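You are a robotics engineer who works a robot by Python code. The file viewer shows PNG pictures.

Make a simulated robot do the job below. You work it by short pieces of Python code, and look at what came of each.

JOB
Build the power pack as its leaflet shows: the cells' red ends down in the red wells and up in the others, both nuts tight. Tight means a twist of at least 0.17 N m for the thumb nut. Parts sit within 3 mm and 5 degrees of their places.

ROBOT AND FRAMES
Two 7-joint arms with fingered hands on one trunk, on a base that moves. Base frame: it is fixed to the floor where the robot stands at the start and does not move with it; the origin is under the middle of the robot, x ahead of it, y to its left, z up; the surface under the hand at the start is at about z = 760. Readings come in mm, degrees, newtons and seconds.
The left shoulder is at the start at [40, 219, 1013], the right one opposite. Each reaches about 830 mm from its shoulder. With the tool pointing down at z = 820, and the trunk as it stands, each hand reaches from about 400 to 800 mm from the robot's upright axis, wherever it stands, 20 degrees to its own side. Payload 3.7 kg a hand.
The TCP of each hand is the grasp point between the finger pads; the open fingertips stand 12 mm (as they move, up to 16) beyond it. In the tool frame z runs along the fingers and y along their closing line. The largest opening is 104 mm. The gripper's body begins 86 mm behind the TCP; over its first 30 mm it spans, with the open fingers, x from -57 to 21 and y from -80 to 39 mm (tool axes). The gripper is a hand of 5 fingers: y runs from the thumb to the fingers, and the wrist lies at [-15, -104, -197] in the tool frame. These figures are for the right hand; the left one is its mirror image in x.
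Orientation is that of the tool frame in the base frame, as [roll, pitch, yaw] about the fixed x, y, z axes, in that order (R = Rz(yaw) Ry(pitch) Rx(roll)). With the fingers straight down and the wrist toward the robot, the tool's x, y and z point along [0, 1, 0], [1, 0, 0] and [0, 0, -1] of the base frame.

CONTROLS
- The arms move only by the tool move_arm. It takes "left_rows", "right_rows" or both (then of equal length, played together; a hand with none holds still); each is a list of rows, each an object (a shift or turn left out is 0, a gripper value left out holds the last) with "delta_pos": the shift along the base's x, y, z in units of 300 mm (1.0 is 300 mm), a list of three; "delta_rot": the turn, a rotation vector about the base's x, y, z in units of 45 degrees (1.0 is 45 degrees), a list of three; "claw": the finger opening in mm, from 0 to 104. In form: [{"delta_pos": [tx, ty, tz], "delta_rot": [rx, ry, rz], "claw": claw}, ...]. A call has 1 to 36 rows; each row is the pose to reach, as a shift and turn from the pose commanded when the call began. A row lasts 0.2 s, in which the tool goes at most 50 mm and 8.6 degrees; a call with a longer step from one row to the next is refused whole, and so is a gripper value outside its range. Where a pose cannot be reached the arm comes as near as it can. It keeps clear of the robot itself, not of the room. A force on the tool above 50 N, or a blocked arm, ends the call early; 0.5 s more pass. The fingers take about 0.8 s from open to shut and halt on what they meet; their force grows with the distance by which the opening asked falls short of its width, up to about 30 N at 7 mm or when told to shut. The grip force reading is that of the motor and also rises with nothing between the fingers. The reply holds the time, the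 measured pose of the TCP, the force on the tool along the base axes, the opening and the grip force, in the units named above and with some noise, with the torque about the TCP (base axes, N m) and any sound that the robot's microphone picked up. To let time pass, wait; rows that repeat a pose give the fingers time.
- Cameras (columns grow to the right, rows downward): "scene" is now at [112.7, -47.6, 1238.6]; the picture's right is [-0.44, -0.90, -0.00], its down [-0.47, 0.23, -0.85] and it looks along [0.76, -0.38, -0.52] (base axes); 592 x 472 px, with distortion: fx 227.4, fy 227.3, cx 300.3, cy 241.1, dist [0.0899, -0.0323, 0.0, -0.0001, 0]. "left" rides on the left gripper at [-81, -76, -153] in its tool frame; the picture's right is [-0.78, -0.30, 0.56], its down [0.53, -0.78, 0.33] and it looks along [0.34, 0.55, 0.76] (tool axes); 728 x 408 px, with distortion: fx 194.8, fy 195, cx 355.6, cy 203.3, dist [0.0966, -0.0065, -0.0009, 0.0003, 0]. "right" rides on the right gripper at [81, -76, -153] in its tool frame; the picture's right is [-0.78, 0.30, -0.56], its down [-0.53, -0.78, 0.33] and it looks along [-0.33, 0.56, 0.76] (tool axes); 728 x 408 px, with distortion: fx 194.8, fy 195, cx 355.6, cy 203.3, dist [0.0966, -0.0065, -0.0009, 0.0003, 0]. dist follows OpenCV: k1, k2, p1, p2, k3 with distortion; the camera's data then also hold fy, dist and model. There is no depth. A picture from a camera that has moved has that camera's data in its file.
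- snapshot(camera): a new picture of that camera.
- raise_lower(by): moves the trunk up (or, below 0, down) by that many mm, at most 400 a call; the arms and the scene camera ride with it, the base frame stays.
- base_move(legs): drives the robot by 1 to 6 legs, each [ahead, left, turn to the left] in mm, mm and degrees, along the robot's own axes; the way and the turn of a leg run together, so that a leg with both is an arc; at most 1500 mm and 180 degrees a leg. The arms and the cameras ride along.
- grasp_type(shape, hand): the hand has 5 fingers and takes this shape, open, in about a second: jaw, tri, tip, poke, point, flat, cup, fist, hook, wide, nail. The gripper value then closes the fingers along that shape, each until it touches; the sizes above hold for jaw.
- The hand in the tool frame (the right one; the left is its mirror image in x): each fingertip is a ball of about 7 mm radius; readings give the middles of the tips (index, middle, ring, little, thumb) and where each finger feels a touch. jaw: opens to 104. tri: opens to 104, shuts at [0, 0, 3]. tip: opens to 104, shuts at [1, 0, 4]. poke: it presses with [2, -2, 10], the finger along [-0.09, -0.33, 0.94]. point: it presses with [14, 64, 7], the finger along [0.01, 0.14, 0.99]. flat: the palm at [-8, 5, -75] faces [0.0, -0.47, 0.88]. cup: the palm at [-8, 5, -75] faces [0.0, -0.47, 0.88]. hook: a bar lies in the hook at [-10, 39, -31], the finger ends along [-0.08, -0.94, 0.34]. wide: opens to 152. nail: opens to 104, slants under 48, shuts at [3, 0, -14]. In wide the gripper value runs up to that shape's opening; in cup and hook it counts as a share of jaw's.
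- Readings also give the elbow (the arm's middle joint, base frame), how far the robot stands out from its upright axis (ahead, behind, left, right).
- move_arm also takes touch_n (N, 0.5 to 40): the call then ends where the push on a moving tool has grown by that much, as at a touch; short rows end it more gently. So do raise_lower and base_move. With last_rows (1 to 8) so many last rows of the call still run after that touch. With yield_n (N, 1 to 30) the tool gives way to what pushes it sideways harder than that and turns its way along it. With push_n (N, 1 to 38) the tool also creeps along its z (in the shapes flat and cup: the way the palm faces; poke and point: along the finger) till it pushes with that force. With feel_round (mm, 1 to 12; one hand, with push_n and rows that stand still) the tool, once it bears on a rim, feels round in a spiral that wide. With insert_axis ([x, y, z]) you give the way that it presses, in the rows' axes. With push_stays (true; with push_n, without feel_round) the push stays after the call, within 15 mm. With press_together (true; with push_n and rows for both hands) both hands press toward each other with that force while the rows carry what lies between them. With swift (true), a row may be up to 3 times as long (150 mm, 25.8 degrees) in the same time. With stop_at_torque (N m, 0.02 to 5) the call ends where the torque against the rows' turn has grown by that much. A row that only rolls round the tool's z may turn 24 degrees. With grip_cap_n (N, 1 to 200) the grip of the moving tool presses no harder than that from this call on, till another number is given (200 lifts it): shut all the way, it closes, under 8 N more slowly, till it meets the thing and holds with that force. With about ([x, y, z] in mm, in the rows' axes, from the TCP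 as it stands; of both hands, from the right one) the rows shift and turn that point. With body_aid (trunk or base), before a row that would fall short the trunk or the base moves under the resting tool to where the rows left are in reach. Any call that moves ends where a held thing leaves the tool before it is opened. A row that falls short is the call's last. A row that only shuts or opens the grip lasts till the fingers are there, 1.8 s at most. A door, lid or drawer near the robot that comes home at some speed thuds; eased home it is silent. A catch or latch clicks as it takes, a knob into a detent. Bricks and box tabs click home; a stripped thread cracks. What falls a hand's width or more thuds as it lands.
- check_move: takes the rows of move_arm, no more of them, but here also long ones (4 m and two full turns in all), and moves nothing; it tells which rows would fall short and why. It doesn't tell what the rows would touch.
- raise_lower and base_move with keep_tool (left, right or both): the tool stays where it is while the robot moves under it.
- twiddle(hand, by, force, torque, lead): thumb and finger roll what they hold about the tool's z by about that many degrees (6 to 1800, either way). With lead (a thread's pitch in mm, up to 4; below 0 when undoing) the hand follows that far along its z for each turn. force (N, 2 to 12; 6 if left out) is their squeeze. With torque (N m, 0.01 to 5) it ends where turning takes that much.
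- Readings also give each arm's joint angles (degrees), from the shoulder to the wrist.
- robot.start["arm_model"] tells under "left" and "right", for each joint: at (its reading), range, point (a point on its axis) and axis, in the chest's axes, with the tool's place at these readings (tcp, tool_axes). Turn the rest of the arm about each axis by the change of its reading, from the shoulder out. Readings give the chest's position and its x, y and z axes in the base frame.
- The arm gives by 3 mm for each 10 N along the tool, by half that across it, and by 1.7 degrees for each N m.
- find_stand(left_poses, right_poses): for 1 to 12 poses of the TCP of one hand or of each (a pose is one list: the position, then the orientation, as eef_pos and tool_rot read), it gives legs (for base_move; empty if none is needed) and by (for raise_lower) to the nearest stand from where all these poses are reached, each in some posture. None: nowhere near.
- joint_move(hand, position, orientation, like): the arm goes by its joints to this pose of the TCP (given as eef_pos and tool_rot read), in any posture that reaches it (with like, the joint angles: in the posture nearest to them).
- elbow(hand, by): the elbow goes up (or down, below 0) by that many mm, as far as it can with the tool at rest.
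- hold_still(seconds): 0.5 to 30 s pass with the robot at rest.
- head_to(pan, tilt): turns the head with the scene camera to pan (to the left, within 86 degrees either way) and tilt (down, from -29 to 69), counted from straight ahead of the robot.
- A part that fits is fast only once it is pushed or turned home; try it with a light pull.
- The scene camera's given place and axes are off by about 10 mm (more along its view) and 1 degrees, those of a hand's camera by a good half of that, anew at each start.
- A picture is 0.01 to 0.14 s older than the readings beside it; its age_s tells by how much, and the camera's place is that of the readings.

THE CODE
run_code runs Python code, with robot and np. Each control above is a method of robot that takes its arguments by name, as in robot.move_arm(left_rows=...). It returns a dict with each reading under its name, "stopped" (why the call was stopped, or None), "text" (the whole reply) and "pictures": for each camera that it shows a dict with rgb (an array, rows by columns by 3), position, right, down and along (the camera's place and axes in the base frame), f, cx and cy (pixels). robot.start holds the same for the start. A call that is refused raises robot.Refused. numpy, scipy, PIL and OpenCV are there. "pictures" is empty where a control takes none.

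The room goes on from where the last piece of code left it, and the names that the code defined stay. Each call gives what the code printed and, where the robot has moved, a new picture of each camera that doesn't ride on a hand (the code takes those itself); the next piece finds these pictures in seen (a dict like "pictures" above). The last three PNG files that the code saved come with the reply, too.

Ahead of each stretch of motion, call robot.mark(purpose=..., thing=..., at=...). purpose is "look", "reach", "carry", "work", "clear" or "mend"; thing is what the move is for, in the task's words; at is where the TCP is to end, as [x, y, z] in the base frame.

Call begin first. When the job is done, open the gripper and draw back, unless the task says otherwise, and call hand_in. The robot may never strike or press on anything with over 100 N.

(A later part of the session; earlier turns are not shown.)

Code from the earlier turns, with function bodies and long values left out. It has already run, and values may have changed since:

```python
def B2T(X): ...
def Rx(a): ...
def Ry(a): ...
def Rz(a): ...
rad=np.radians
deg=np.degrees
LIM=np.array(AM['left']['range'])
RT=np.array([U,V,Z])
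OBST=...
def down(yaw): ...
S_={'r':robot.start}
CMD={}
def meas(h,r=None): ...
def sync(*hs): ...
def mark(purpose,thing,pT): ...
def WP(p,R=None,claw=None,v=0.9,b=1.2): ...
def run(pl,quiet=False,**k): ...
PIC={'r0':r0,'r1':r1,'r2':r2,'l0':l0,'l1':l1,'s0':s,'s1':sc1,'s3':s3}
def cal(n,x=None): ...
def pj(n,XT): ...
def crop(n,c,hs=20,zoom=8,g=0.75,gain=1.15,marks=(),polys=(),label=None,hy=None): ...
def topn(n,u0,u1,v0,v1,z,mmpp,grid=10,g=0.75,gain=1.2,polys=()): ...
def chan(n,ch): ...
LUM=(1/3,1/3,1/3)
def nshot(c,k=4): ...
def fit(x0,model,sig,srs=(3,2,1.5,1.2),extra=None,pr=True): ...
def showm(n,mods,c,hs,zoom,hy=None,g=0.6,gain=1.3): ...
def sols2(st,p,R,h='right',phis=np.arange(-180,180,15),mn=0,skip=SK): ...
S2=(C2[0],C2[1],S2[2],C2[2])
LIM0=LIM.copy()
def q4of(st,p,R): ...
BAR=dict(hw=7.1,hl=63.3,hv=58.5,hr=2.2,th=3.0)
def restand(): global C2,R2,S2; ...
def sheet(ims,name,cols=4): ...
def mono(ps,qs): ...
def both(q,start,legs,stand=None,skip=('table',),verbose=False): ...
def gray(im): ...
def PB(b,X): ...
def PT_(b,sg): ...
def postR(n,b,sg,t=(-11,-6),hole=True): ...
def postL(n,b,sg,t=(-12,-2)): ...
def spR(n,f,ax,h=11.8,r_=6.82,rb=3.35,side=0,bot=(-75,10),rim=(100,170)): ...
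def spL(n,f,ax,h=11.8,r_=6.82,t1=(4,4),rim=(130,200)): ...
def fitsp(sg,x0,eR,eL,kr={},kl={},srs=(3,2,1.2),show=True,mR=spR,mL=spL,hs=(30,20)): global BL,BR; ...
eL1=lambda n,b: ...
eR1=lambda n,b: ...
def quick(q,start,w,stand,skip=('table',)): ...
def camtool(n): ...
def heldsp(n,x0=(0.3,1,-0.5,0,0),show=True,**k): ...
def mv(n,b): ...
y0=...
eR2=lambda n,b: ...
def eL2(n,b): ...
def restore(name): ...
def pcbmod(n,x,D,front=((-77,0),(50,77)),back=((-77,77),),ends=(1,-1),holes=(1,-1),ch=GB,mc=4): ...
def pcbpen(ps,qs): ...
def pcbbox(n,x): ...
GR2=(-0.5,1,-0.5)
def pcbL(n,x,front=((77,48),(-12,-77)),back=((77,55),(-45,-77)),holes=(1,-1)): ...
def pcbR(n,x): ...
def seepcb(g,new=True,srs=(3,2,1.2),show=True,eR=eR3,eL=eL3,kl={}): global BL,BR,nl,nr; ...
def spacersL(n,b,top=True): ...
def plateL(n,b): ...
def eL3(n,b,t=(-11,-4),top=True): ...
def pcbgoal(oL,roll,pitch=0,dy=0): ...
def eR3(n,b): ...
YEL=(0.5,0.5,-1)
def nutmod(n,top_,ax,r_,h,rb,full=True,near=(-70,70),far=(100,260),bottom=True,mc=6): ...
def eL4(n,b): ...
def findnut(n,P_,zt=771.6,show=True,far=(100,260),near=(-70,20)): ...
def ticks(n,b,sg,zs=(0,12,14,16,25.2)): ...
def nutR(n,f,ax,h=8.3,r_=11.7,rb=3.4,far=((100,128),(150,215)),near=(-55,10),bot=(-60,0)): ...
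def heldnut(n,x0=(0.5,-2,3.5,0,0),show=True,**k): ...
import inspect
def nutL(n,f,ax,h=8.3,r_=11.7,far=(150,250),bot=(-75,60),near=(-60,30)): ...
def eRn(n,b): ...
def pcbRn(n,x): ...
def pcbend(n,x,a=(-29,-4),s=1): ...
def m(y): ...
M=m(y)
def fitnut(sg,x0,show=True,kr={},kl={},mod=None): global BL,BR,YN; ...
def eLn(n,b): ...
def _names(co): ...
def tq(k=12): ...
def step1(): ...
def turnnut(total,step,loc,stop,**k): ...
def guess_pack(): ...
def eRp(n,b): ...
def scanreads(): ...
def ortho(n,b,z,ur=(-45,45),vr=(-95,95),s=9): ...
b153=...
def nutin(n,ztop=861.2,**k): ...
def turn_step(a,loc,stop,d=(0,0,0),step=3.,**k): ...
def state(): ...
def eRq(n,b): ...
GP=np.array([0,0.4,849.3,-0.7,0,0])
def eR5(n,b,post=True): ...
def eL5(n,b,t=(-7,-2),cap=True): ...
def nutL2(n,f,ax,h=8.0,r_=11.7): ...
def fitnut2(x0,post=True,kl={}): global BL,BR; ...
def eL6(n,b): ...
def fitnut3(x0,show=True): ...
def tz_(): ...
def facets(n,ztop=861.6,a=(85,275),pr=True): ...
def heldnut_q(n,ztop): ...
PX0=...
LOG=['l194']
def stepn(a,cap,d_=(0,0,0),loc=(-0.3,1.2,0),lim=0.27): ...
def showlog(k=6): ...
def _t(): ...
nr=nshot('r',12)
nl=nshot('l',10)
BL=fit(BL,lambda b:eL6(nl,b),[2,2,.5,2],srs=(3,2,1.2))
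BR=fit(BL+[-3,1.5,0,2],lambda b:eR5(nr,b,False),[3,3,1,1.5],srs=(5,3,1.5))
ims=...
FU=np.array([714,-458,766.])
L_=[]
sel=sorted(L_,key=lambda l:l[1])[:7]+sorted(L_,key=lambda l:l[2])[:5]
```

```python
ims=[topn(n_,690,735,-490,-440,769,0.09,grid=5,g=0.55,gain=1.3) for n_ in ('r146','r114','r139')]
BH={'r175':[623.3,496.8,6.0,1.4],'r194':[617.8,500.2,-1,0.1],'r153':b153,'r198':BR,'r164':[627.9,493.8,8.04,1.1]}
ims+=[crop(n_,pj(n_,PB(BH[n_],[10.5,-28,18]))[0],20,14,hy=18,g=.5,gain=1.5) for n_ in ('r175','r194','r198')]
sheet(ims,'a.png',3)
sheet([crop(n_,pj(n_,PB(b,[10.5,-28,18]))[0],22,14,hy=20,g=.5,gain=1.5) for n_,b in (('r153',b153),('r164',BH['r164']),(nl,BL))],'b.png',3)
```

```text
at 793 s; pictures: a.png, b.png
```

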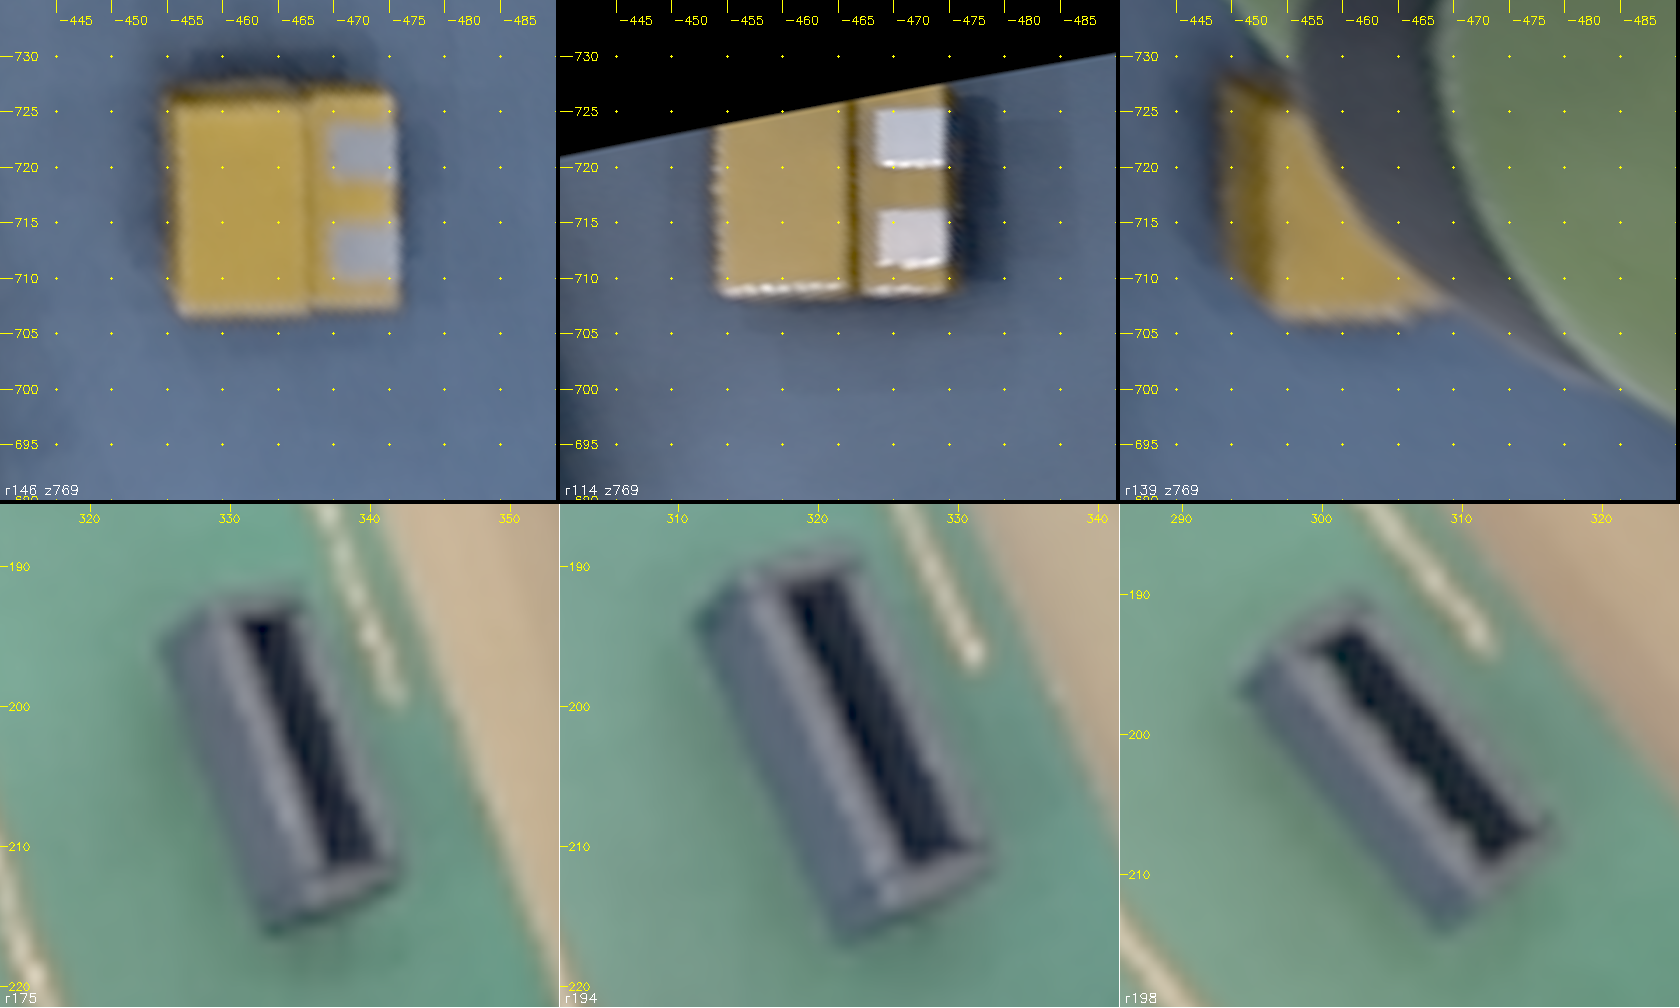

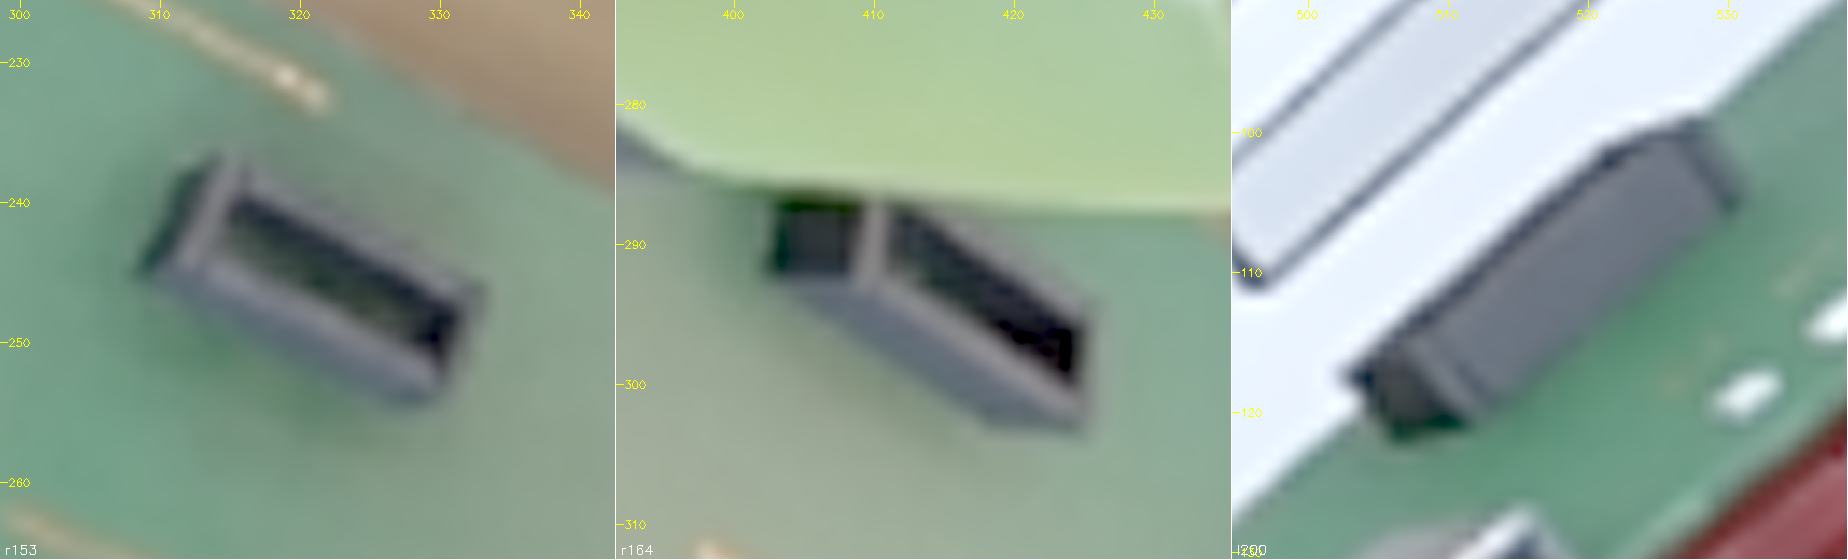

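```python
import itertools
def boxsil(n,c,R,h,ch,pol,mc,keep=None,k=8,trim=0.12):
    """silhouette edges of a box; keep(mid_local, axis) filters; topology fixed per call"""
    cam=R.T@(B2T(cal(n)['position'])-c);h=np.array(h,float);o=[]
    for ax in range(3):
        a,b=[i for i in range(3) if i!=ax]
        for sa,sb in itertools.product((1,-1),(1,-1)):
            va=cam[a]*sa>h[a];vb=cam[b]*sb>h[b]
            if va==vb: continue
            m=np.zeros(3);m[a]=sa*h[a];m[b]=sb*h[b]
            if keep and not keep(ax,sa,sb): continue
            X=np.tile(m,(k,1));X[:,ax]=np.linspace(-1+2*trim,1-2*trim,k)*h[ax];w=np.zeros(3);w[a]=sa;w[b]=sb
            o.append((n,c+X@R.T,c+(X+w*0.7)@R.T,ch,pol,mc))
    return o
def edgelist(n,c,R,h,keep=None):
    cam=R.T@(B2T(cal(n)['position'])-c);E=[]
    for ax in range(3):
        a,b=[i for i in range(3) if i!=ax]
        for sa,sb in itertools.product((1,-1),(1,-1)):
            if (cam[a]*sa>h[a])!=(cam[b]*sb>h[b]) and (keep is None or keep(ax,sa,sb)): E.append((ax,sa,sb))
    return E
def boxedges(n,c,R,h,E,ch,pol,mc,k=8,trim=0.12):
    o=[]
    for ax,sa,sb in E:
        a,b=[i for i in range(3) if i!=ax];m=np.zeros(3);m[a]=sa*h[a];m[b]=sb*h[b];kk=max(3,int(round(k*h[ax]/9)))
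        X=np.tile(m,(kk,1));X[:,ax]=np.linspace(-1+2*trim,1-2*trim,kk)*h[ax];w=np.zeros(3);w[a]=sa;w[b]=sb
        o.append((n,c+X@R.T,c+(X+w*0.7)@R.T,ch,pol,mc))
    return o
# holder: x = [u0,v0,hu,hv,H,hiu,hiv]
def holdmod(n,b,x,E,inner=True):
    Rb=Rz(rad(b[2]+GP[3]));c=PB(b,[x[0],x[1],13.8+x[4]/2]);o=boxedges(n,c,Rb,[x[2],x[3],x[4]/2],E,GR2,-1,4)
    if inner: o+=boxedges(n,c,Rb,[x[5],x[6],x[4]/2],[(1,1,1),(1,-1,1),(0,1,1),(0,-1,1)],LUM,-1,5)
    return o
HX=np.array([10.5,-28,4.3,12,7.5,2.2,10.])
NS=['r175','r194','r153','r198'];EH={n_:edgelist(n_,PB(BH[n_],[10.5,-28,17.5]),Rz(rad(BH[n_][2])),[4.3,12,3.7]) for n_ in NS}
def mm(y): return sum([holdmod(n_,np.array(BH[n_])+[y[7+2*i],y[8+2*i],0,0],y[:7],EH[n_]) for i,n_ in enumerate(NS)],[])
yh=fit(np.r_[HX,np.zeros(8)],mm,[2,2,1,1,2,1,1]+[.5]*8,srs=(2.5,1.5,1.0));HX=yh[:7];M=mm(yh)
ims=[showm(n_,M,pj(n_,PB(BH[n_],[10.5,-28,18]))[0],20,12,hy=18,g=.5,gain=1.5) for n_ in NS]
# fuse: frame x along width, y from body toward blades, z thickness; origin at the shoulder's middle
def fusemod(n,c,R,D,E1,E2,ch=YEL,mc=6):
    return boxedges(n,c+R@[0,-D[1]/2,0],R,[D[0]/2,D[1]/2,D[2]/2],E1,ch,1,mc)+boxedges(n,c+R@[0,D[4]/2,0],R,[D[3]/2,D[4]/2,D[5]/2],E2,ch,1,mc)
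def fuseE(n,c,R,D):
    k1=lambda ax,sa,sb:not((ax==0 and sa==1) or (ax==2 and sb==1))
    k2=lambda ax,sa,sb:not((ax==0 and sa==-1) or (ax==2 and sb==-1) or (ax==0 and sa==1))
    return edgelist(n,c+R@[0,-D[1]/2,0],R,[D[0]/2,D[1]/2,D[2]/2],k1),edgelist(n,c+R@[0,D[4]/2,0],R,[D[3]/2,D[4]/2,D[5]/2],k2)
FD=np.array([19,12,6,19,8,4.]);NF=['r146','r144','r131','r95','r30','r65'];RF0=Rz(rad(180))
def fpose(y,i): return np.array([y[0]+y[9+2*i],y[1]+y[10+2*i],763.3+y[5]/2]),Rz(rad(180+y[2]))
y0=np.r_[716.5,-467,0,FD,np.zeros(2*len(NF))];EF={n_:fuseE(n_,*fpose(y0,i),FD) for i,n_ in enumerate(NF)}
def tipedge(n,c,R,D):
    cam=R.T@(B2T(cal(n)['position'])-c);s=-1 if cam[1]>D[4] and cam[2]>0 else 1;o=[]
    for a,b in ((-8.5,-7.3),(-1.2,1.2),(7.3,8.5)):
        X=np.c_[np.linspace(a,b,3),np.full(3,D[4]),np.full(3,s*D[5]/2)];o.append((n,c+X@R.T,c+(X+[0,.7,s*.7])@R.T,YEL,1,6))
    return o
def mf(y): return sum([fusemod(n_,*fpose(y,i),y[3:9],*EF[n_])+tipedge(n_,*fpose(y,i),y[3:9]) for i,n_ in enumerate(NF)],[])
yf=fit(y0,mf,[3,3,3,1,.5,2,1,1,2]+[3]*(2*len(NF)),srs=(5,3,2,1.2));M=mf(yf)
ims+=[showm(n_,M,pj(n_,fpose(yf,i)[0]+[0,2,0])[0],24,10,hy=22,g=.55,gain=1.3) for i,n_ in enumerate(NF)]
sheet(ims,'a.png',4)
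```

```text
Traceback (most recent call last):
  File "code475", line 37, in <module>
    yh=fit(np.r_[HX,np.zeros(8)],mm,[2,2,1,1,2,1,1]+[.5]*8,srs=(2.5,1.5,1.0));HX=yh[:7];M=mm(yh)
  File "code59", line 10, in fit
    o=least_squares(res,x,x_scale=np.array(sig));x=o.x
  File "code59", line 7, in res
    e_=np.concatenate([((pj(m[0],m[1])-e[0])*e[1]).sum(1)*e[2] for m,e in zip(model(y),E)])/0.5
                         ~~~~~~~~~~~~~^~~~~
ValueError: operands could not be broadcast together with shapes (10,2) (11,2)
at 793 s; pictures: none, as the robot has not moved
```

```python
def boxedges(n,c,R,h,E,ch,pol,mc,ks=(8,8,4),trim=0.12):
    o=[]
    for ax,sa,sb in E:
        a,b=[i for i in range(3) if i!=ax];m=np.zeros(3);m[a]=sa*h[a];m[b]=sb*h[b];kk=ks[ax]
        X=np.tile(m,(kk,1));X[:,ax]=np.linspace(-1+2*trim,1-2*trim,kk)*h[ax];w=np.zeros(3);w[a]=sa;w[b]=sb
        o.append((n,c+X@R.T,c+(X+w*0.7)@R.T,ch,pol,mc))
    return o
def holdmod(n,b,x,E,inner=True):
    Rb=Rz(rad(b[2]+GP[3]));c=PB(b,[x[0],x[1],13.8+x[4]/2]);o=boxedges(n,c,Rb,[x[2],x[3],x[4]/2],E,GR2,-1,4,ks=(4,10,4),trim=.17)
    if inner: o+=boxedges(n,c,Rb,[x[5],x[6],x[4]/2],[(1,1,1),(1,-1,1),(0,1,1),(0,-1,1)],LUM,-1,5,ks=(3,10,3),trim=.2)
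    return o
yh=fit(np.r_[HX,np.zeros(8)],mm,[2,2,1,1,2,1,1]+[.5]*8,srs=(2.5,1.5,1.0));HX=yh[:7];M=mm(yh)
ims=[showm(n_,M,pj(n_,PB(BH[n_],[10.5,-28,18]))[0],20,12,hy=18,g=.5,gain=1.5) for n_ in NS]
def fusemod(n,c,R,D,E1,E2,ch=YEL,mc=6):
    return boxedges(n,c+R@[0,-D[1]/2,0],R,[D[0]/2,D[1]/2,D[2]/2],E1,ch,1,mc,ks=(10,7,4))+boxedges(n,c+R@[0,D[4]/2,0],R,[D[3]/2,D[4]/2,D[5]/2],E2,ch,1,mc,ks=(10,5,3),trim=.2)
def fuseE(n,c,R,D):
    k1=lambda ax,sa,sb:not((ax==0 and sa==1) or (ax==2 and sb==1))
    k2=lambda ax,sa,sb:not(ax==0 or (ax==2 and sb==-1))
    return edgelist(n,c+R@[0,-D[1]/2,0],R,[D[0]/2,D[1]/2,D[2]/2],k1),edgelist(n,c+R@[0,D[4]/2,0],R,[D[3]/2,D[4]/2,D[5]/2],k2)
FD=np.array([19,12,6,19,8,4.]);NF=['r146','r144','r131','r95','r30','r65']
def fpose(y,i): return np.array([y[0]+y[9+2*i],y[1]+y[10+2*i],763.3+y[5]/2]),Rz(rad(180+y[2]))
y0=np.r_[716.5,-467,0,FD,np.zeros(2*len(NF))];EF={n_:fuseE(n_,*fpose(y0,i),FD) for i,n_ in enumerate(NF)}
def tipedge(n,c,R,D,s=1):
    o=[]
    for a,b in ((-8.5,-7.3),(-1.2,1.2),(7.3,8.5)):
        X=np.c_[np.linspace(a,b,3),np.full(3,D[4]),np.full(3,s*D[5]/2)];o.append((n,c+X@R.T,c+(X+[0,.7,s*.7])@R.T,YEL,1,6))
    return o
def mf(y): return sum([fusemod(n_,*fpose(y,i),y[3:9],*EF[n_])+tipedge(n_,*fpose(y,i),y[3:9]) for i,n_ in enumerate(NF)],[])
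yf=fit(y0,mf,[3,3,3,1,.5,2,1,1,2]+[3]*(2*len(NF)),srs=(5,3,2,1.2));M=mf(yf)
ims+=[showm(n_,M,pj(n_,fpose(yf,i)[0]+[0,2,0])[0],24,10,hy=22,g=.55,gain=1.3) for i,n_ in enumerate(NF)]
sheet(ims,'a.png',4)
```

```text
fit [10.25, -27.73, 4.36, 11.79, 8.33, 2.34, 10.03, -0.16, 0.1, 0.3, 0.74, -0.07, -0.72, -0.09, -0.12] sd [0.3, 0.26, 0.13, 0.09, 0.34, 0.06, 0.11, 0.27, 0.28, 0.26, 0.27, 0.27, 0.3, 0.26, 0.27] n 248/248 med 0.09
fit [716.48, -468.25, 1.43, 18.76, 11.78, 5.54, 18.54, 7.27, 4.27, -0.37, -0.29, 1.65, -0.01, 0.27, -0.65, -1.53, -0.44, 0.75, 0.44, -0.81, -0.3] sd [1.13, 1.2, 0.31, 0.13, 0.44, 0.24, 0.13, 0.45, 0.28, 1.14, 1.14, 1.14, 1.14, 1.14, 1.15, 1.14, 1.17, 1.14, 1.15, 1.14, 1.14] n 287/301 med 0.2
at 793 s; pictures: a.png
```

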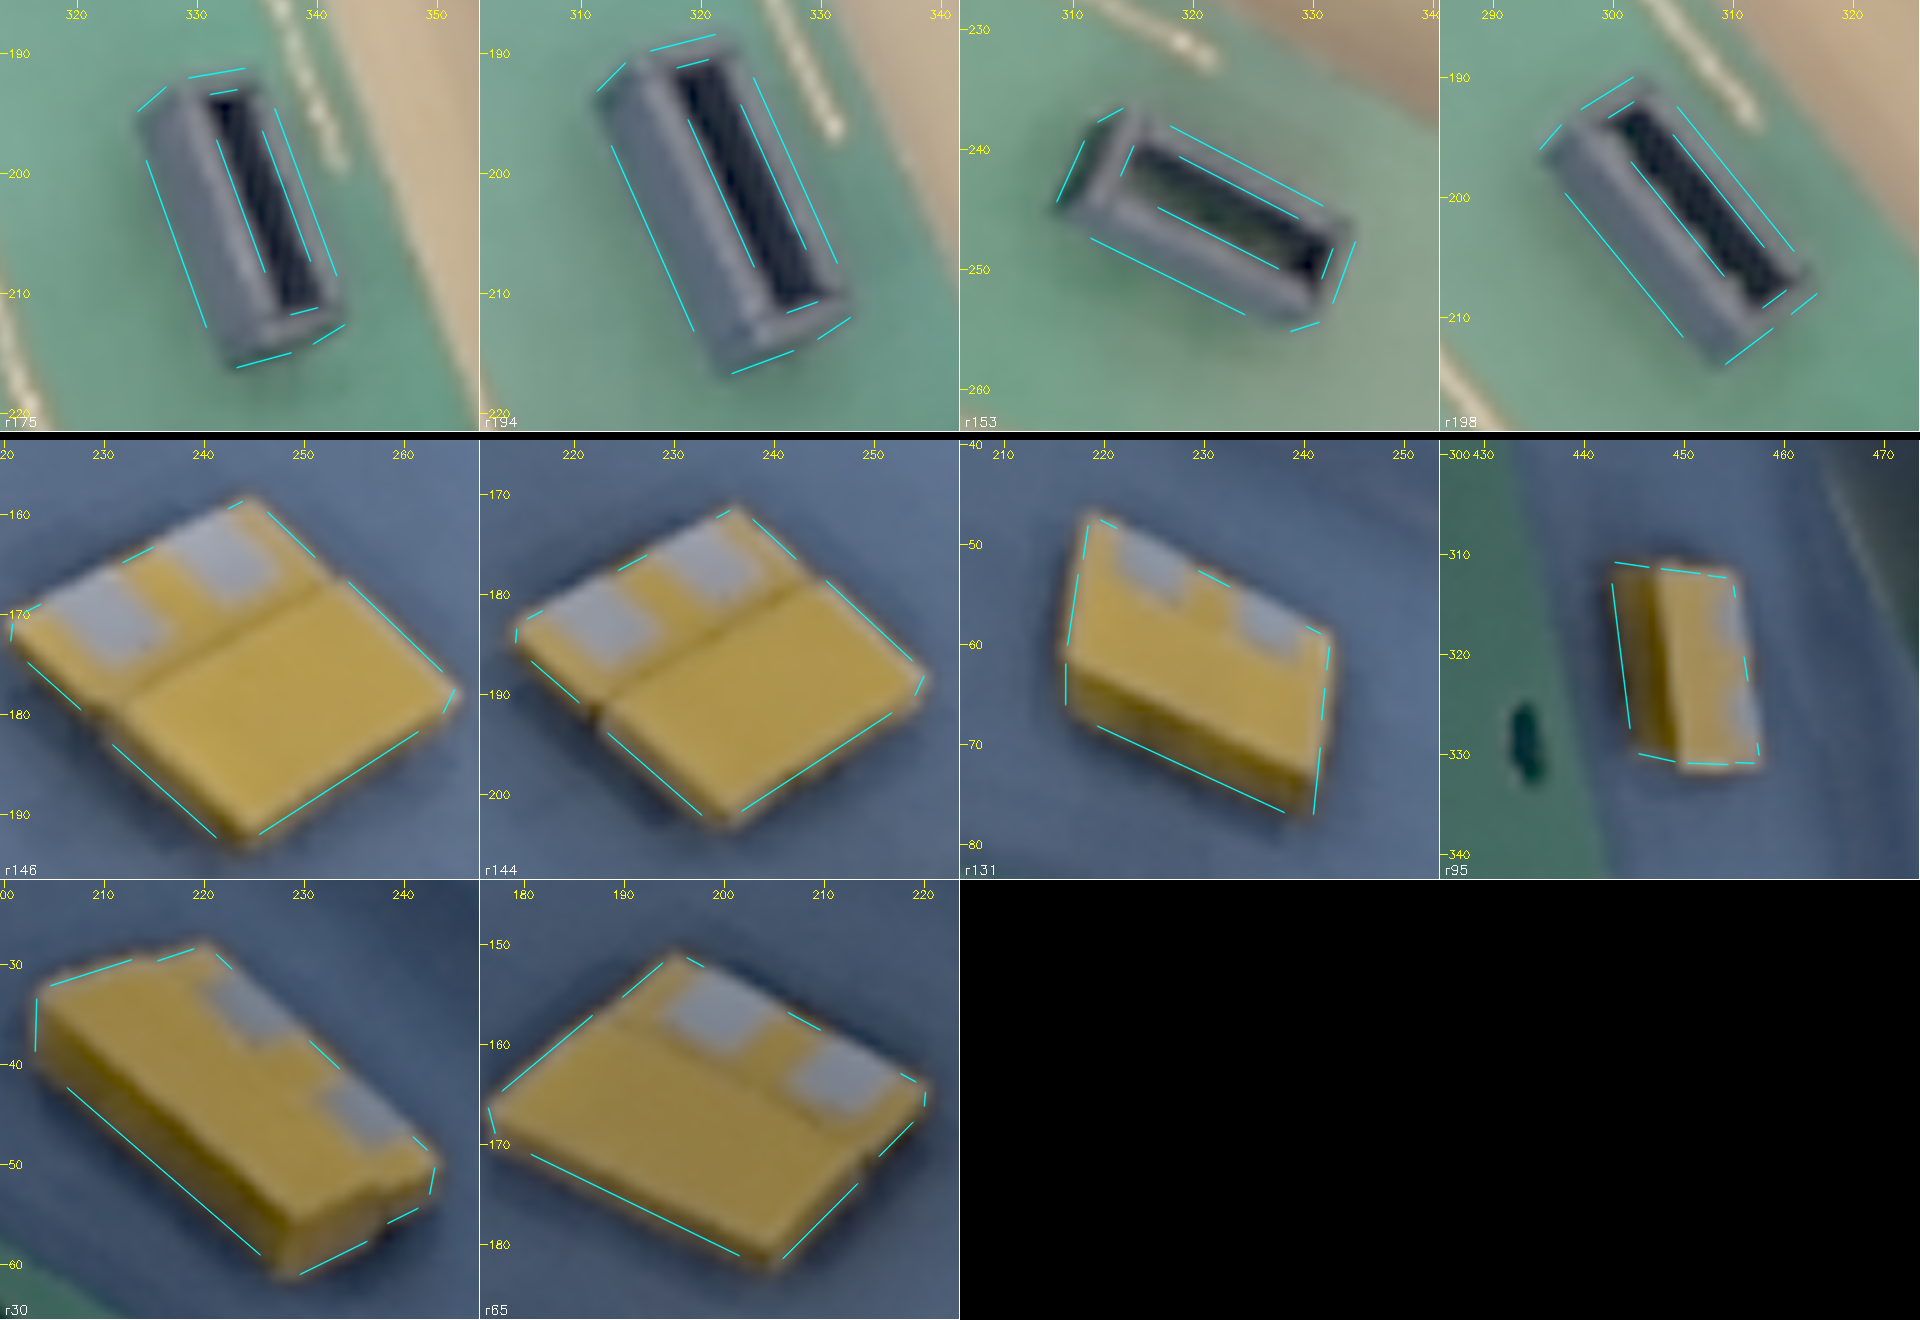

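```python
print(BAR)
ims=[];L_=[]
for n_,p_ in PIC.items():
    if n_[0]!='l' or not isinstance(p_,dict) or not p_.get('read'): continue
    rd=p_['read']
    if rd.get('right_shape') not in('nail','tip'): continue
    try: pp_,R_=meas('right',rd);cam=B2T(cal(n_)['position'])
    except Exception: continue
    d_=R_.T@(cam-pp_);c=pp_+R_@[0,0,-10 if rd['right_shape']=='nail' else 4];P_=pj(n_,c)[0]
    if np.linalg.norm(d_)<400 and 20<P_[0]<700 and 20<P_[1]<390: L_.append((n_,rd['right_shape'],rd['right_width'],d_.round().tolist(),P_.round().tolist()))
for l in L_:
    if l[1]=='nail': print(l)
sel=[l for l in L_ if l[1]=='nail'];sel=sel[::max(1,len(sel)//4)][:4]+[l for l in L_ if l[0] in('l175','l191')]
sheet([crop(l[0],l[4],40,8,hy=34,g=.55,gain=1.3,label='%s %s w%s'%l[:3]) for l in sel],'a.png',3)
for n_ in ('r90','r91','r102','r103','r116','r117','r118','r120'): print(n_,PIC[n_]['read'].get('right_touch'),PIC[n_]['read']['right_fingertips'][0],PIC[n_]['read']['right_fingertips'][4])
```

```text
{'hw': np.float64(7.025289671039433), 'hl': 62.0, 'hv': 57.6, 'hr': np.float64(2.2972346249210185), 'th': 3.6}
('l123', 'nail', 7.9, [131.0, -293.0, -114.0], [480.0, 128.0])
('l124', 'nail', 8.3, [111.0, -316.0, -48.0], [483.0, 133.0])
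('l125', 'nail', 8.0, [121.0, -306.0, -74.0], [485.0, 131.0])
('l126', 'nail', 8.0, [134.0, -301.0, -79.0], [485.0, 131.0])
('l127', 'nail', 8.0, [138.0, -299.0, -82.0], [487.0, 135.0])
('l128', 'nail', 8.1, [145.0, -301.0, -64.0], [488.0, 136.0])
('l129', 'nail', 23.8, [144.0, -303.0, -64.0], [488.0, 137.0])
('l130', 'nail', 24.1, [199.0, -332.0, -23.0], [493.0, 31.0])
('l133', 'nail', 5.2, [81.0, -275.0, -41.0], [471.0, 155.0])
('l134', 'nail', 5.3, [79.0, -276.0, -41.0], [473.0, 156.0])
('l135', 'nail', 5.3, [79.0, -277.0, -40.0], [473.0, 156.0])
('l136', 'nail', 5.3, [79.0, -277.0, -40.0], [473.0, 156.0])
('l137', 'nail', 5.3, [121.0, -275.0, -23.0], [495.0, 117.0])
('l138', 'nail', 5.3, [121.0, -275.0, -23.0], [495.0, 117.0])
('l139', 'nail', 5.3, [118.0, -288.0, -37.0], [503.0, 126.0])
('l140', 'nail', 5.8, [130.0, -283.0, -21.0], [501.0, 126.0])
('l141', 'nail', 5.8, [138.0, -278.0, -11.0], [498.0, 125.0])
('l142', 'nail', 5.8, [144.0, -276.0, -5.0], [499.0, 125.0])
('l143', 'nail', 5.7, [148.0, -274.0, -10.0], [501.0, 126.0])
('l144', 'nail', 5.7, [156.0, -267.0, 1.0], [500.0, 125.0])
('l145', 'nail', 10.1, [156.0, -267.0, 1.0], [500.0, 125.0])
r90 [[0.7, 5.9, -9.3], None, None, None, [0.9, -8.6, -9.8]] [3.8, 11.2, -13.5] [3.5, -14.1, -15.0]
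r91 [[-0.3, 5.3, -7.8], None, None, None, [-1.4, -9.2, -6.6]] [4.1, 9.8, -13.1] [3.5, -14.1, -15.0]
r102 [[0.3, 4.0, -7.5], None, None, None, [-1.4, -8.9, -7.7]] [3.3, 11.1, -13.0] [3.5, -14.2, -15.3]
r103 [[-0.1, 4.9, -7.8], None, None, None, [-1.2, -9.4, -7.4]] [3.3, 11.1, -13.0] [2.1, -13.9, -14.9]
r116 [[3.8, 6.1, -13.0], None, None, None, [3.6, -8.8, -13.8]] [4.4, 10.1, -12.8] [3.1, -13.5, -15.2]
r117 [[3.4, 6.1, -13.4], None, None, None, [3.1, -8.2, -12.9]] [4.4, 10.1, -12.8] [3.1, -13.5, -15.2]
r118 [[2.9, 4.4, -10.6], None, None, None, [-0.9, -7.6, -7.3]] [3.1, 8.9, -12.8] [1.9, -13.4, -14.9]
r120 [[3.4, 5.5, -11.7], None, None, None, [2.4, -9.1, -7.1]] [3.7, 9.5, -13.0] [1.9, -13.4, -14.9]
at 793 s; pictures: a.png
```

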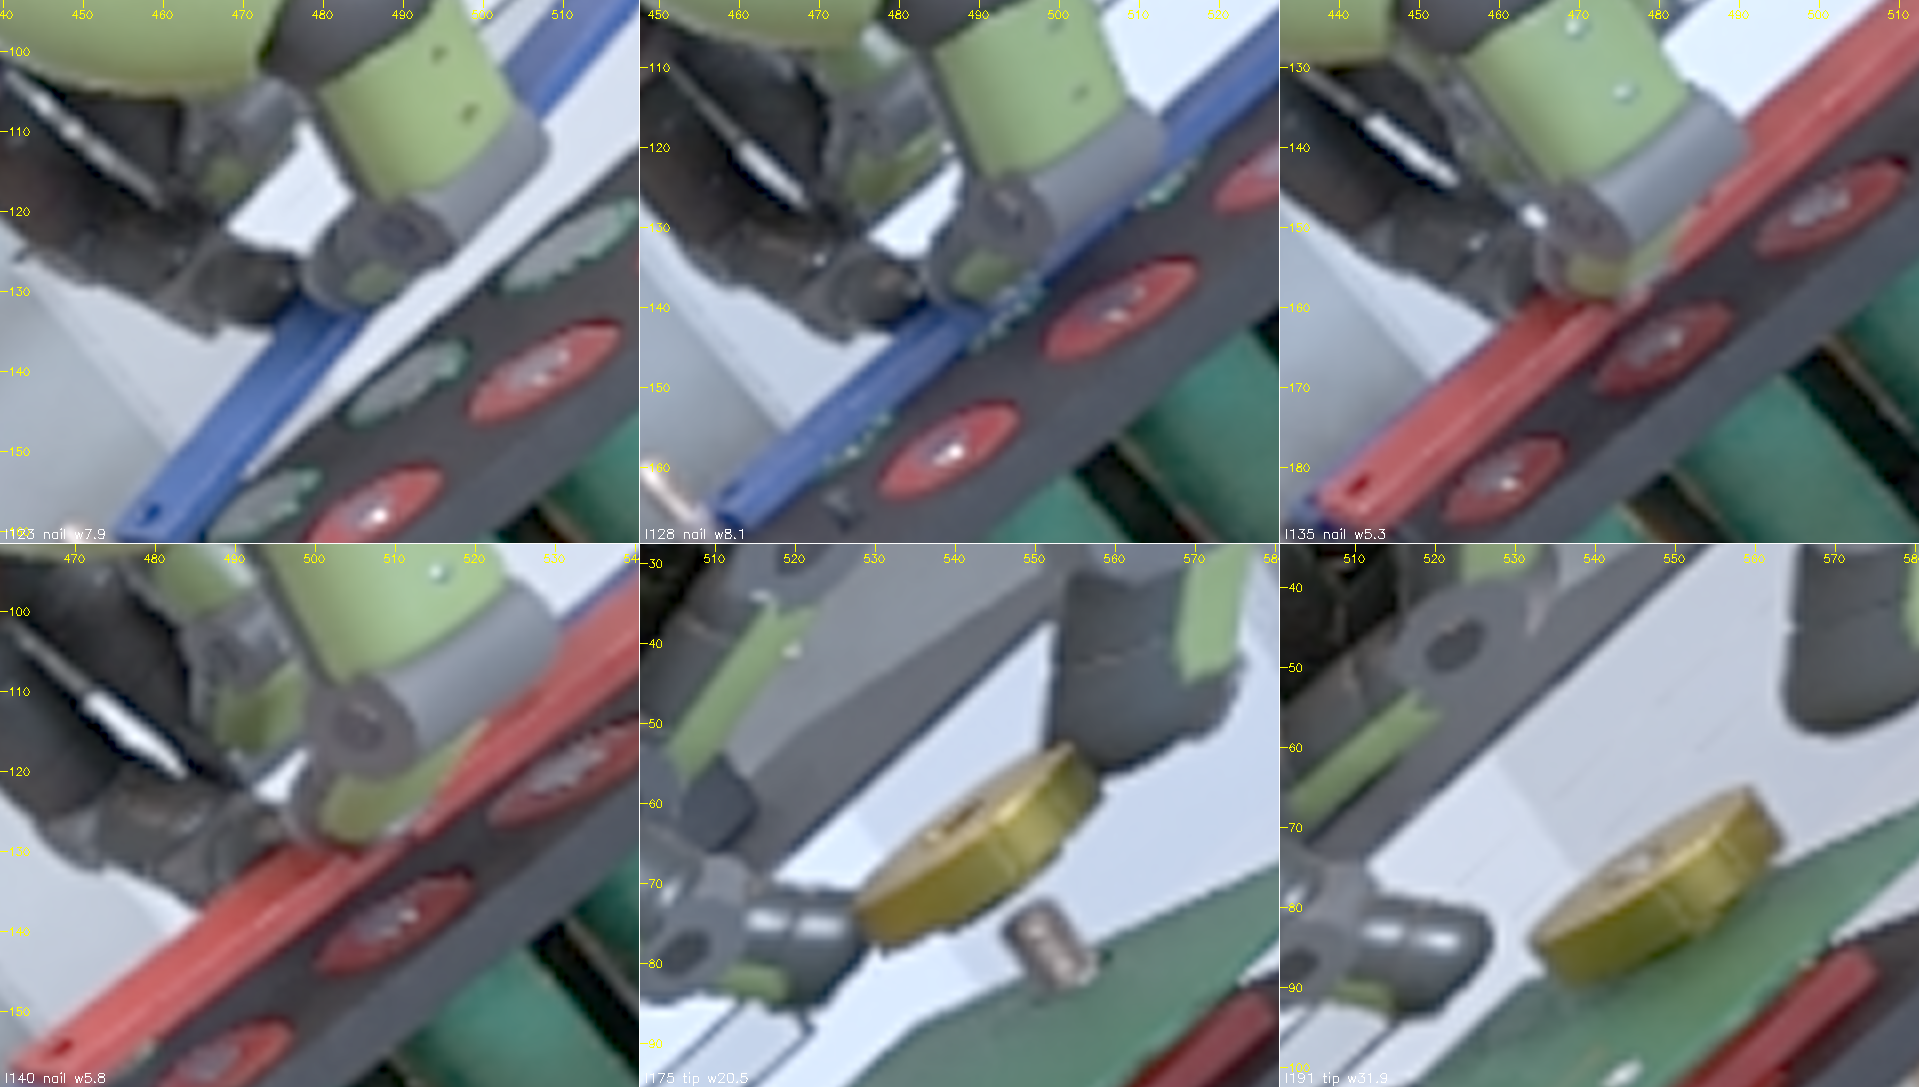

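```python
print(LIM,LIM0)
HOLD=PB(BR,[HX[0],HX[1],22.1]);print(HOLD)
```

```text
[[ -59.5  163.5]
 [ -16.5  140.5]
 [-140.5  140.5]
 [   8.5  137.5]
 [-157.5  157.5]
 [-108.5  108.5]
 [-165.5  165.5]] [[ -66.  170.]
 [ -23.  147.]
 [-147.  147.]
 [   2.  144.]
 [-164.  164.]
 [-115.  115.]
 [-172.  172.]]
[628.6 473.2 859.6]
at 793 s; pictures: none, as the robot has not moved
```

```python
def Rpick(al,yaw=1.4): return Rz(rad(yaw))@Rx(rad(-al))@down(0)
def Rplc(al,side=1,yaw=-1.1): return Rz(rad(yaw))@Ry(rad(side*(90-al)))@down(90*side)
al=45;b_t=np.array([-np.cos(rad(al)),0,np.sin(rad(al))])
print(Rpick(al)@b_t,Rplc(al,1)@b_t,Rplc(al,-1)@b_t,Rplc(al,1)[:,2])
PIN_T=np.array([3.5,-1.5,-14.])
pp_=np.array([716.5,-459,771.])-Rpick(al)@PIN_T
for v_ in (145,100):
    print('pick, stand',v_,q4of((143,v_,39.7,1220),pp_,Rpick(al)));sols2((143,v_,39.7,1220),pp_,Rpick(al),mn=-50,skip=('table',),phis=np.arange(-60,181,20))
for side in (1,-1):
  for st in ((143,220,39.7,1220),(143,300,39.7,1220),(143,400,39.7,1220),(143,300,60,1220),(143,450,20,1220),(143,550,0,1220)):
    R_=Rplc(al,side);pl_=HOLD+[4*side,0,9]-R_@PIN_T
    print('place',side,st,np.round(q4of(st,pl_,R_)));sols2(st,pl_,R_,mn=-20,skip=('table','pack'),phis=np.arange(-60,181,20))
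```

```text
[ 0. -1.  0.] [ 0. -0. -1.] [-0. -0. -1.] [-0.7  0.  -0.7]
pick, stand 145 (np.float64(59.157684151393205), np.float64(550.3754829100887))
   phi -60 [31, 36, 126, 59, 4, -37, -127] 17 leaf3 m 14
   phi -40 [22, 32, 114, 59, 8, -36, -110] -13 leaf3 m 27
   phi -20 [11, 29, 102, 59, 10, -34, -92] -41 leaf3 m 39
   phi 0 [0, 28, 89, 59, 12, -32, -73] -45 leaf3 m 44
   phi 60 [-30, 37, 52, 59, 9, -26, -11] -45 leaf6 m 29
   phi 80 [-39, 44, 40, 59, 4, -25, 13] -37 leaf6 m 20
   phi 80 [141, 136, -140, 59, 4, -25, 13] -37 leaf6 m 1
   phi 100 [-47, 52, 28, 59, -1, -24, 38] -22 leaf6 m 12
   phi 120 [-54, 60, 16, 59, -6, -25, 62] 11 leaf7 m 6
   phi 140 [-57, 70, 1, 59, -10, -27, 85] 42 leaf7 m 3
   phi 160 [-51, 79, -22, 59, -12, -29, 107] 72 leaf7 m 9
   phi 180 [9, 84, -99, 59, -12, -31, 127] 98 leaf7 m 38
pick, stand 100 (np.float64(69.8621151980752), np.float64(523.1875109408955))
   phi -60 [36, 28, 122, 70, 5, -38, -125] 13 leaf2 m 19
   phi -40 [25, 23, 110, 70, 5, -37, -105] -22 leaf3 m 31
   phi -20 [14, 21, 97, 70, 6, -36, -86] -50 leaf3 m 37
   phi 0 [2, 21, 85, 70, 5, -35, -65] -42 leaf4 m 37
   phi 40 [-21, 27, 60, 70, 2, -33, -23] -42 leaf5 m 39
   phi 60 [-31, 34, 49, 70, 0, -33, -1] -40 leaf6 m 28
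   phi 80 [-41, 42, 38, 70, -2, -33, 20] -29 leaf6 m 19
   phi 100 [-49, 51, 27, 70, -4, -34, 42] -21 leaf7 m 10
   phi 120 [-57, 61, 17, 70, -5, -35, 63] 13 leaf7 m 3
   phi 160 [-56, 83, -18, 70, -6, -37, 103] 86 leaf7 m 4
place 1 (143, 220, 39.7, 1220) [ 36. 593.]
   phi -60 [59, -9, 63, 36, -5, -103, -57] 21 cover14 m 5
   phi -40 [54, -5, 43, 36, 15, -102, -51] 21 cover14 m 6
   phi -20 [51, 0, 24, 36, 35, -100, -45] 21 cover14 m 9
   phi -20 [51, 0, 24, 36, -145, 100, 135] 21 cover14 m 9
   phi 0 [49, 6, 5, 36, 55, -95, -41] 21 cover14 m 13
   phi 0 [49, 6, 5, 36, -125, 95, 139] 21 cover14 m 13
   phi 20 [50, 11, -14, 36, 74, -90, -38] 21 cover14 m 19
   phi 20 [50, 11, -14, 36, -106, 90, 142] 21 cover14 m 19
   phi 40 [52, 17, -34, 36, 93, -83, -37] 21 cover14 m 25
   phi 40 [52, 17, -34, 36, -87, 83, 143] 21 cover14 m 23
   phi 60 [56, 21, -55, 36, 112, -77, -38] 21 cover14 m 27
   phi 60 [56, 21, -55, 36, -68, 77, 142] 21 cover14 m 24
   phi 80 [62, 23, -76, 36, 132, -72, -42] 21 cover14 m 26
   phi 80 [62, 23, -76, 36, -48, 72, 138] 21 cover14 m 27
   phi 100 [69, 24, -98, 36, 153, -68, -47] 21 cover14 m 5
   phi 100 [69, 24, -98, 36, -27, 68, 133] 21 cover14 m 27
   phi 120 [75, 22, -119, 36, -6, 66, 126] 21 cover14 m 21
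   phi 140 [80, 18, -140, 36, 16, 67, 119] 21 cover14 m 1
place 1 (143, 300, 39.7, 1220) [ 56. 558.]
   phi 0 [37, 9, 12, 56, 55, -107, -38] 21 cover14 m 2
   phi 0 [37, 9, 12, 56, -125, 107, 142] 21 cover14 m 2
   phi 20 [37, 18, -6, 56, 74, -98, -33] 21 cover14 m 11
   phi 20 [37, 18, -6, 56, -106, 98, 147] 21 cover14 m 11
   phi 40 [39, 27, -25, 56, 91, -88, -32] 21 cover14 m 20
   phi 40 [39, 27, -25, 56, -89, 88, 148] 21 cover14 m 18
   phi 60 [45, 34, -46, 56, 109, -79, -34] 21 cover14 m 30
   phi 60 [45, 34, -46, 56, -71, 79, 146] 21 cover14 m 19
   phi 80 [55, 39, -69, 56, 128, -70, -39] 21 cover14 m 30
   phi 80 [55, 39, -69, 56, -52, 70, 141] 21 cover14 m 24
   phi 100 [66, 40, -94, 56, 148, -64, -46] 21 cover14 m 9
   phi 100 [66, 40, -94, 56, -32, 64, 134] 21 cover14 m 32
   phi 120 [77, 38, -119, 56, -9, 60, 123] 21 cover14 m 21
place 1 (143, 400, 39.7, 1220) [ 68. 528.]
   phi 20 [25, 23, 7, 68, 74, -108, -35] 21 cover14 m 0
   phi 20 [25, 23, 7, 68, -106, 108, 145] 21 cover14 m 0
   phi 40 [26, 34, -10, 68, 91, -97, -33] 21 cover14 m 12
   phi 40 [26, 34, -10, 68, -89, 97, 147] 21 cover14 m 12
   phi 60 [31, 44, -30, 68, 107, -85, -35] 21 cover14 m 23
   phi 60 [31, 44, -30, 68, -73, 85, 145] 21 cover14 m 20
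   phi 80 [42, 52, -55, 68, 124, -75, -40] 21 cover14 m 33
   phi 80 [42, 52, -55, 68, -56, 75, 140] 21 cover14 m 26
   phi 100 [59, 56, -86, 68, 144, -66, -49] 21 cover14 m 14
   phi 100 [59, 56, -86, 68, -36, 66, 131] 21 cover14 m 34
   phi 120 [77, 53, -118, 68, -15, 61, 120] 21 cover14 m 23
place 1 (143, 300, 60, 1220) [ 77. 503.]
   phi 20 [13, 27, 25, 77, 75, -104, -28] 21 cover14 m 4
   phi 20 [13, 27, 25, 77, -105, 104, 152] 21 cover14 m 4
   phi 40 [9, 38, 11, 77, 90, -91, -27] 21 cover14 m 17
   phi 40 [9, 38, 11, 77, -90, 91, 153] 21 cover14 m 12
   phi 60 [8, 50, -4, 77, 106, -79, -28] 21 cover14 m 30
   phi 60 [8, 50, -4, 77, -74, 79, 152] 21 cover14 m 14
   phi 80 [13, 61, -25, 77, 123, -67, -34] 21 cover14 m 35
   phi 80 [13, 61, -25, 77, -57, 67, 146] 21 cover14 m 19
   phi 100 [32, 70, -59, 77, 143, -58, -44] 21 cover14 m 15
   phi 100 [32, 70, -59, 77, -37, 58, 136] 21 cover14 m 29
   phi 120 [69, 72, -110, 77, -14, 52, 122] 21 cover14 m 30
place 1 (143, 450, 20, 1220) [ 45. 580.]
   phi 20 [45, 13, -13, 45, 71, -107, -46] 21 cover14 m 1
   phi 20 [45, 13, -13, 45, -109, 107, 134] 21 cover14 m 1
   phi 40 [48, 20, -32, 45, 90, -99, -44] 21 cover14 m 9
   phi 40 [48, 20, -32, 45, -90, 99, 136] 21 cover14 m 9
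   phi 60 [53, 25, -53, 45, 108, -92, -46] 21 cover14 m 17
   phi 60 [53, 25, -53, 45, -72, 92, 134] 21 cover14 m 17
   phi 80 [60, 28, -75, 45, 127, -85, -49] 21 cover14 m 24
   phi 80 [60, 28, -75, 45, -53, 85, 131] 21 cover14 m 24
   phi 100 [69, 29, -98, 45, 146, -79, -55] 21 cover14 m 12
   phi 100 [69, 29, -98, 45, -34, 79, 125] 21 cover14 m 29
   phi 120 [76, 26, -120, 45, -14, 76, 118] 21 cover14 m 21
place 1 (143, 550, 0, 1220) [  0. 637.]
place -1 (143, 220, 39.7, 1220) [ 44. 581.]
   phi 120 [77, -13, -129, 44, 78, -104, -152] 43 bin14 m 4
   phi 120 [77, -13, -129, 44, -102, 104, 28] 43 bin14 m 4
place -1 (143, 300, 39.7, 1220) [ 74. 513.]
   phi 120 [83, 2, -129, 74, 78, -104, -137] 43 bin14 m 5
   phi 120 [83, 2, -129, 74, -102, 104, 43] 43 bin14 m 5
place -1 (143, 400, 39.7, 1220) [ 97. 434.]
   phi 120 [86, 16, -132, 97, 73, -104, -125] 43 bin14 m 5
   phi 120 [86, 16, -132, 97, -107, 104, 55] 43 bin14 m 5
place -1 (143, 300, 60, 1220) [ 94. 445.]
   phi -20 [13, -16, 5, 94, -76, -108, 143] -16 bin5 m 0
   phi -20 [13, -16, 5, 94, 104, 108, -37] -16 bin5 m 0
   phi 120 [85, 28, -130, 94, 80, -104, -122] 43 bin14 m 5
   phi 120 [85, 28, -130, 94, -100, 104, 58] 43 bin14 m 5
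place -1 (143, 450, 20, 1220) [ 90. 460.]
   phi 120 [85, 2, -132, 90, 67, -102, -136] 43 bin14 m 6
   phi 120 [85, 2, -132, 90, -113, 102, 44] 43 bin14 m 6
place -1 (143, 550, 0, 1220) [ 91. 456.]
   phi 20 [22, 0, -52, 91, -40, -108, 144] -12 bin5 m 0
   phi 20 [22, 0, -52, 91, 140, 108, -36] -12 bin5 m 0
   phi 120 [85, -3, -132, 91, 55, -98, -146] 43 bin14 m 8
   phi 120 [85, -3, -132, 91, -125, 98, 34] 43 bin14 m 8
at 793 s; pictures: none, as the robot has not moved
```

```python
restand();print(S2,{k:v for k,v in OBST.items() if k in('pack',)})
RP=Rpick(45);pk=np.array([716.5,-460,771.])-RP@PIN_T;print(pk)
q_now=np.array(S_['r']['right_joint angles'])
def _t():
    for st in (S2,(143,100,39.7,1222)):
        w=[WP((690,200,860),down(5)),WP((720,-120,850),down(-10)),WP((718,-330,835),Rpick(25)),WP(pk+[0,10,25],RP),WP(pk,RP,v=.4)]
        both(q_now,CMD['right'],[('go',w)],stand=st,verbose=0)
_t()
```

```text
(np.float64(143.35272929663927), np.float64(145.1122152101761), np.float64(39.71037928584721), np.float64(1222.6)) {'pack': ([580, 410, 700], [660, 590, 862])}
[ 718.3 -472.3  763.6]
go       sim right 23 rows: clr 62 shelf5 @16 lim 23@9 err 0.1 dq 9 end [19, 83, -112, 58, -13, -31, 131] phi -177
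go       sim right 23 rows: clr 62 shelf5 @16 lim 16@9 err 0.1 dq 9 end [19, 83, -112, 58, -13, -31, 131] phi -177
go       sim right 23 rows: clr 31 shelf5 @16 lim 24@10 err 0.1 dq 9 end [17, 87, -101, 69, -5, -37, 116] phi 173
go       sim right 23 rows: clr 31 shelf5 @16 lim 17@10 err 0.1 dq 9 end [17, 87, -101, 69, -5, -37, 116] phi 173
at 793 s; pictures: none, as the robot has not moved
```

```python
seen_=set()
for n_,p_ in PIC.items():
    rd=p_.get('read') if isinstance(p_,dict) else None
    if rd and rd.get('right_shape')=='nail' and rd['right_width']>9 and rd['time_s'] not in seen_:
        seen_.add(rd['time_s']);pp_,R_=meas('right',rd);print(n_,rd['time_s'],'w',rd['right_width'],'z %.1f'%pp_[2],'tilt',R_[:,2].round(2),'F',rd['right_force'],rd['right_fingertips'][0],rd['right_fingertips'][4],rd['right_fingertips'][1],rd.get('right_touch'))
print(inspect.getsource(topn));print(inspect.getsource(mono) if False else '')
sheet([topn('r144',640,800,-560,-380,765,0.25,grid=20,g=0.55,gain=1.3),topn('r131',640,800,-560,-380,772,0.25,grid=20,g=0.55,gain=1.3)],'a.png',2)
```

```text
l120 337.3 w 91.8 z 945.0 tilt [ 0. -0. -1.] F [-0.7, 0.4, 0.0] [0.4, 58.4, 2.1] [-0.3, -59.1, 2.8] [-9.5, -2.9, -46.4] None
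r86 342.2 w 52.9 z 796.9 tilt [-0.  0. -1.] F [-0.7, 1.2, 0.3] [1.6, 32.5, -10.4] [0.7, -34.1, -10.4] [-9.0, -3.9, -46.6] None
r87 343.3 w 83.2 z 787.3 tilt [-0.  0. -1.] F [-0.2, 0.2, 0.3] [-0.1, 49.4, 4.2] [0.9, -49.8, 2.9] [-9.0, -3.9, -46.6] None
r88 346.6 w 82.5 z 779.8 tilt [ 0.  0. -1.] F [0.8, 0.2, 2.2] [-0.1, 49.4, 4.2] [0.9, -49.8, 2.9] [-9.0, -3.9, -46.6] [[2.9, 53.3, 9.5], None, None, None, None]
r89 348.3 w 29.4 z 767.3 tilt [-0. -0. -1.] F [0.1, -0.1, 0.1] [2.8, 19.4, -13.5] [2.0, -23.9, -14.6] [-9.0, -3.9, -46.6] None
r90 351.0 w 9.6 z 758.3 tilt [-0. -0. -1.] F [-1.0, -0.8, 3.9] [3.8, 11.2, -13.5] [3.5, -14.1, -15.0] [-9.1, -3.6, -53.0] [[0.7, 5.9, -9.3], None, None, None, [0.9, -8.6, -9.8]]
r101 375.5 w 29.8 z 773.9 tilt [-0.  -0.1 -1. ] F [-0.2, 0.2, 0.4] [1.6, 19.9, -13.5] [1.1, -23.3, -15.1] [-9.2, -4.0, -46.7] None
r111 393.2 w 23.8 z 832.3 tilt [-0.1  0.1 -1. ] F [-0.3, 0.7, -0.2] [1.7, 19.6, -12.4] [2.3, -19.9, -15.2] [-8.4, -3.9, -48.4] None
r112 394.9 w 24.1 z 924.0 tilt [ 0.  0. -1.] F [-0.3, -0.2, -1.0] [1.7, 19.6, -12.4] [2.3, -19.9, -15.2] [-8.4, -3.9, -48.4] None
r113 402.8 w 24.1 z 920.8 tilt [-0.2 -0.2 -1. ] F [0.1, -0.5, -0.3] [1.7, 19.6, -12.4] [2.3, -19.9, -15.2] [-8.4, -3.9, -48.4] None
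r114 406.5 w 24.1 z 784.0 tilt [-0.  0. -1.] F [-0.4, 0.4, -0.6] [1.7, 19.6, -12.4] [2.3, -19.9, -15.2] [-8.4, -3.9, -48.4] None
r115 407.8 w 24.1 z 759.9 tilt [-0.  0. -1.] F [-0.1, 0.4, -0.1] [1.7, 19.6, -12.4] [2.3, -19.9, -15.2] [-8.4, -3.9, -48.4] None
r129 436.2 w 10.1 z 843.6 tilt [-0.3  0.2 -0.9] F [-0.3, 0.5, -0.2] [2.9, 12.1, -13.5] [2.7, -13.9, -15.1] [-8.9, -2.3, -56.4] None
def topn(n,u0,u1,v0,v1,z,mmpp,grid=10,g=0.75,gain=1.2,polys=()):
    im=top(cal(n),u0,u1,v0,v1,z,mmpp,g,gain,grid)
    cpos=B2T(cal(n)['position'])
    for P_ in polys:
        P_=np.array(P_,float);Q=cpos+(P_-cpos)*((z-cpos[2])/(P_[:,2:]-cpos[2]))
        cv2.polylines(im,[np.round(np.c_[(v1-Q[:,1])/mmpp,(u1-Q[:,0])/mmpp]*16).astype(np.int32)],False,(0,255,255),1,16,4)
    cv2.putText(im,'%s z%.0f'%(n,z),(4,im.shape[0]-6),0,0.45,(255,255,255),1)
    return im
at 793 s; pictures: a.png
```

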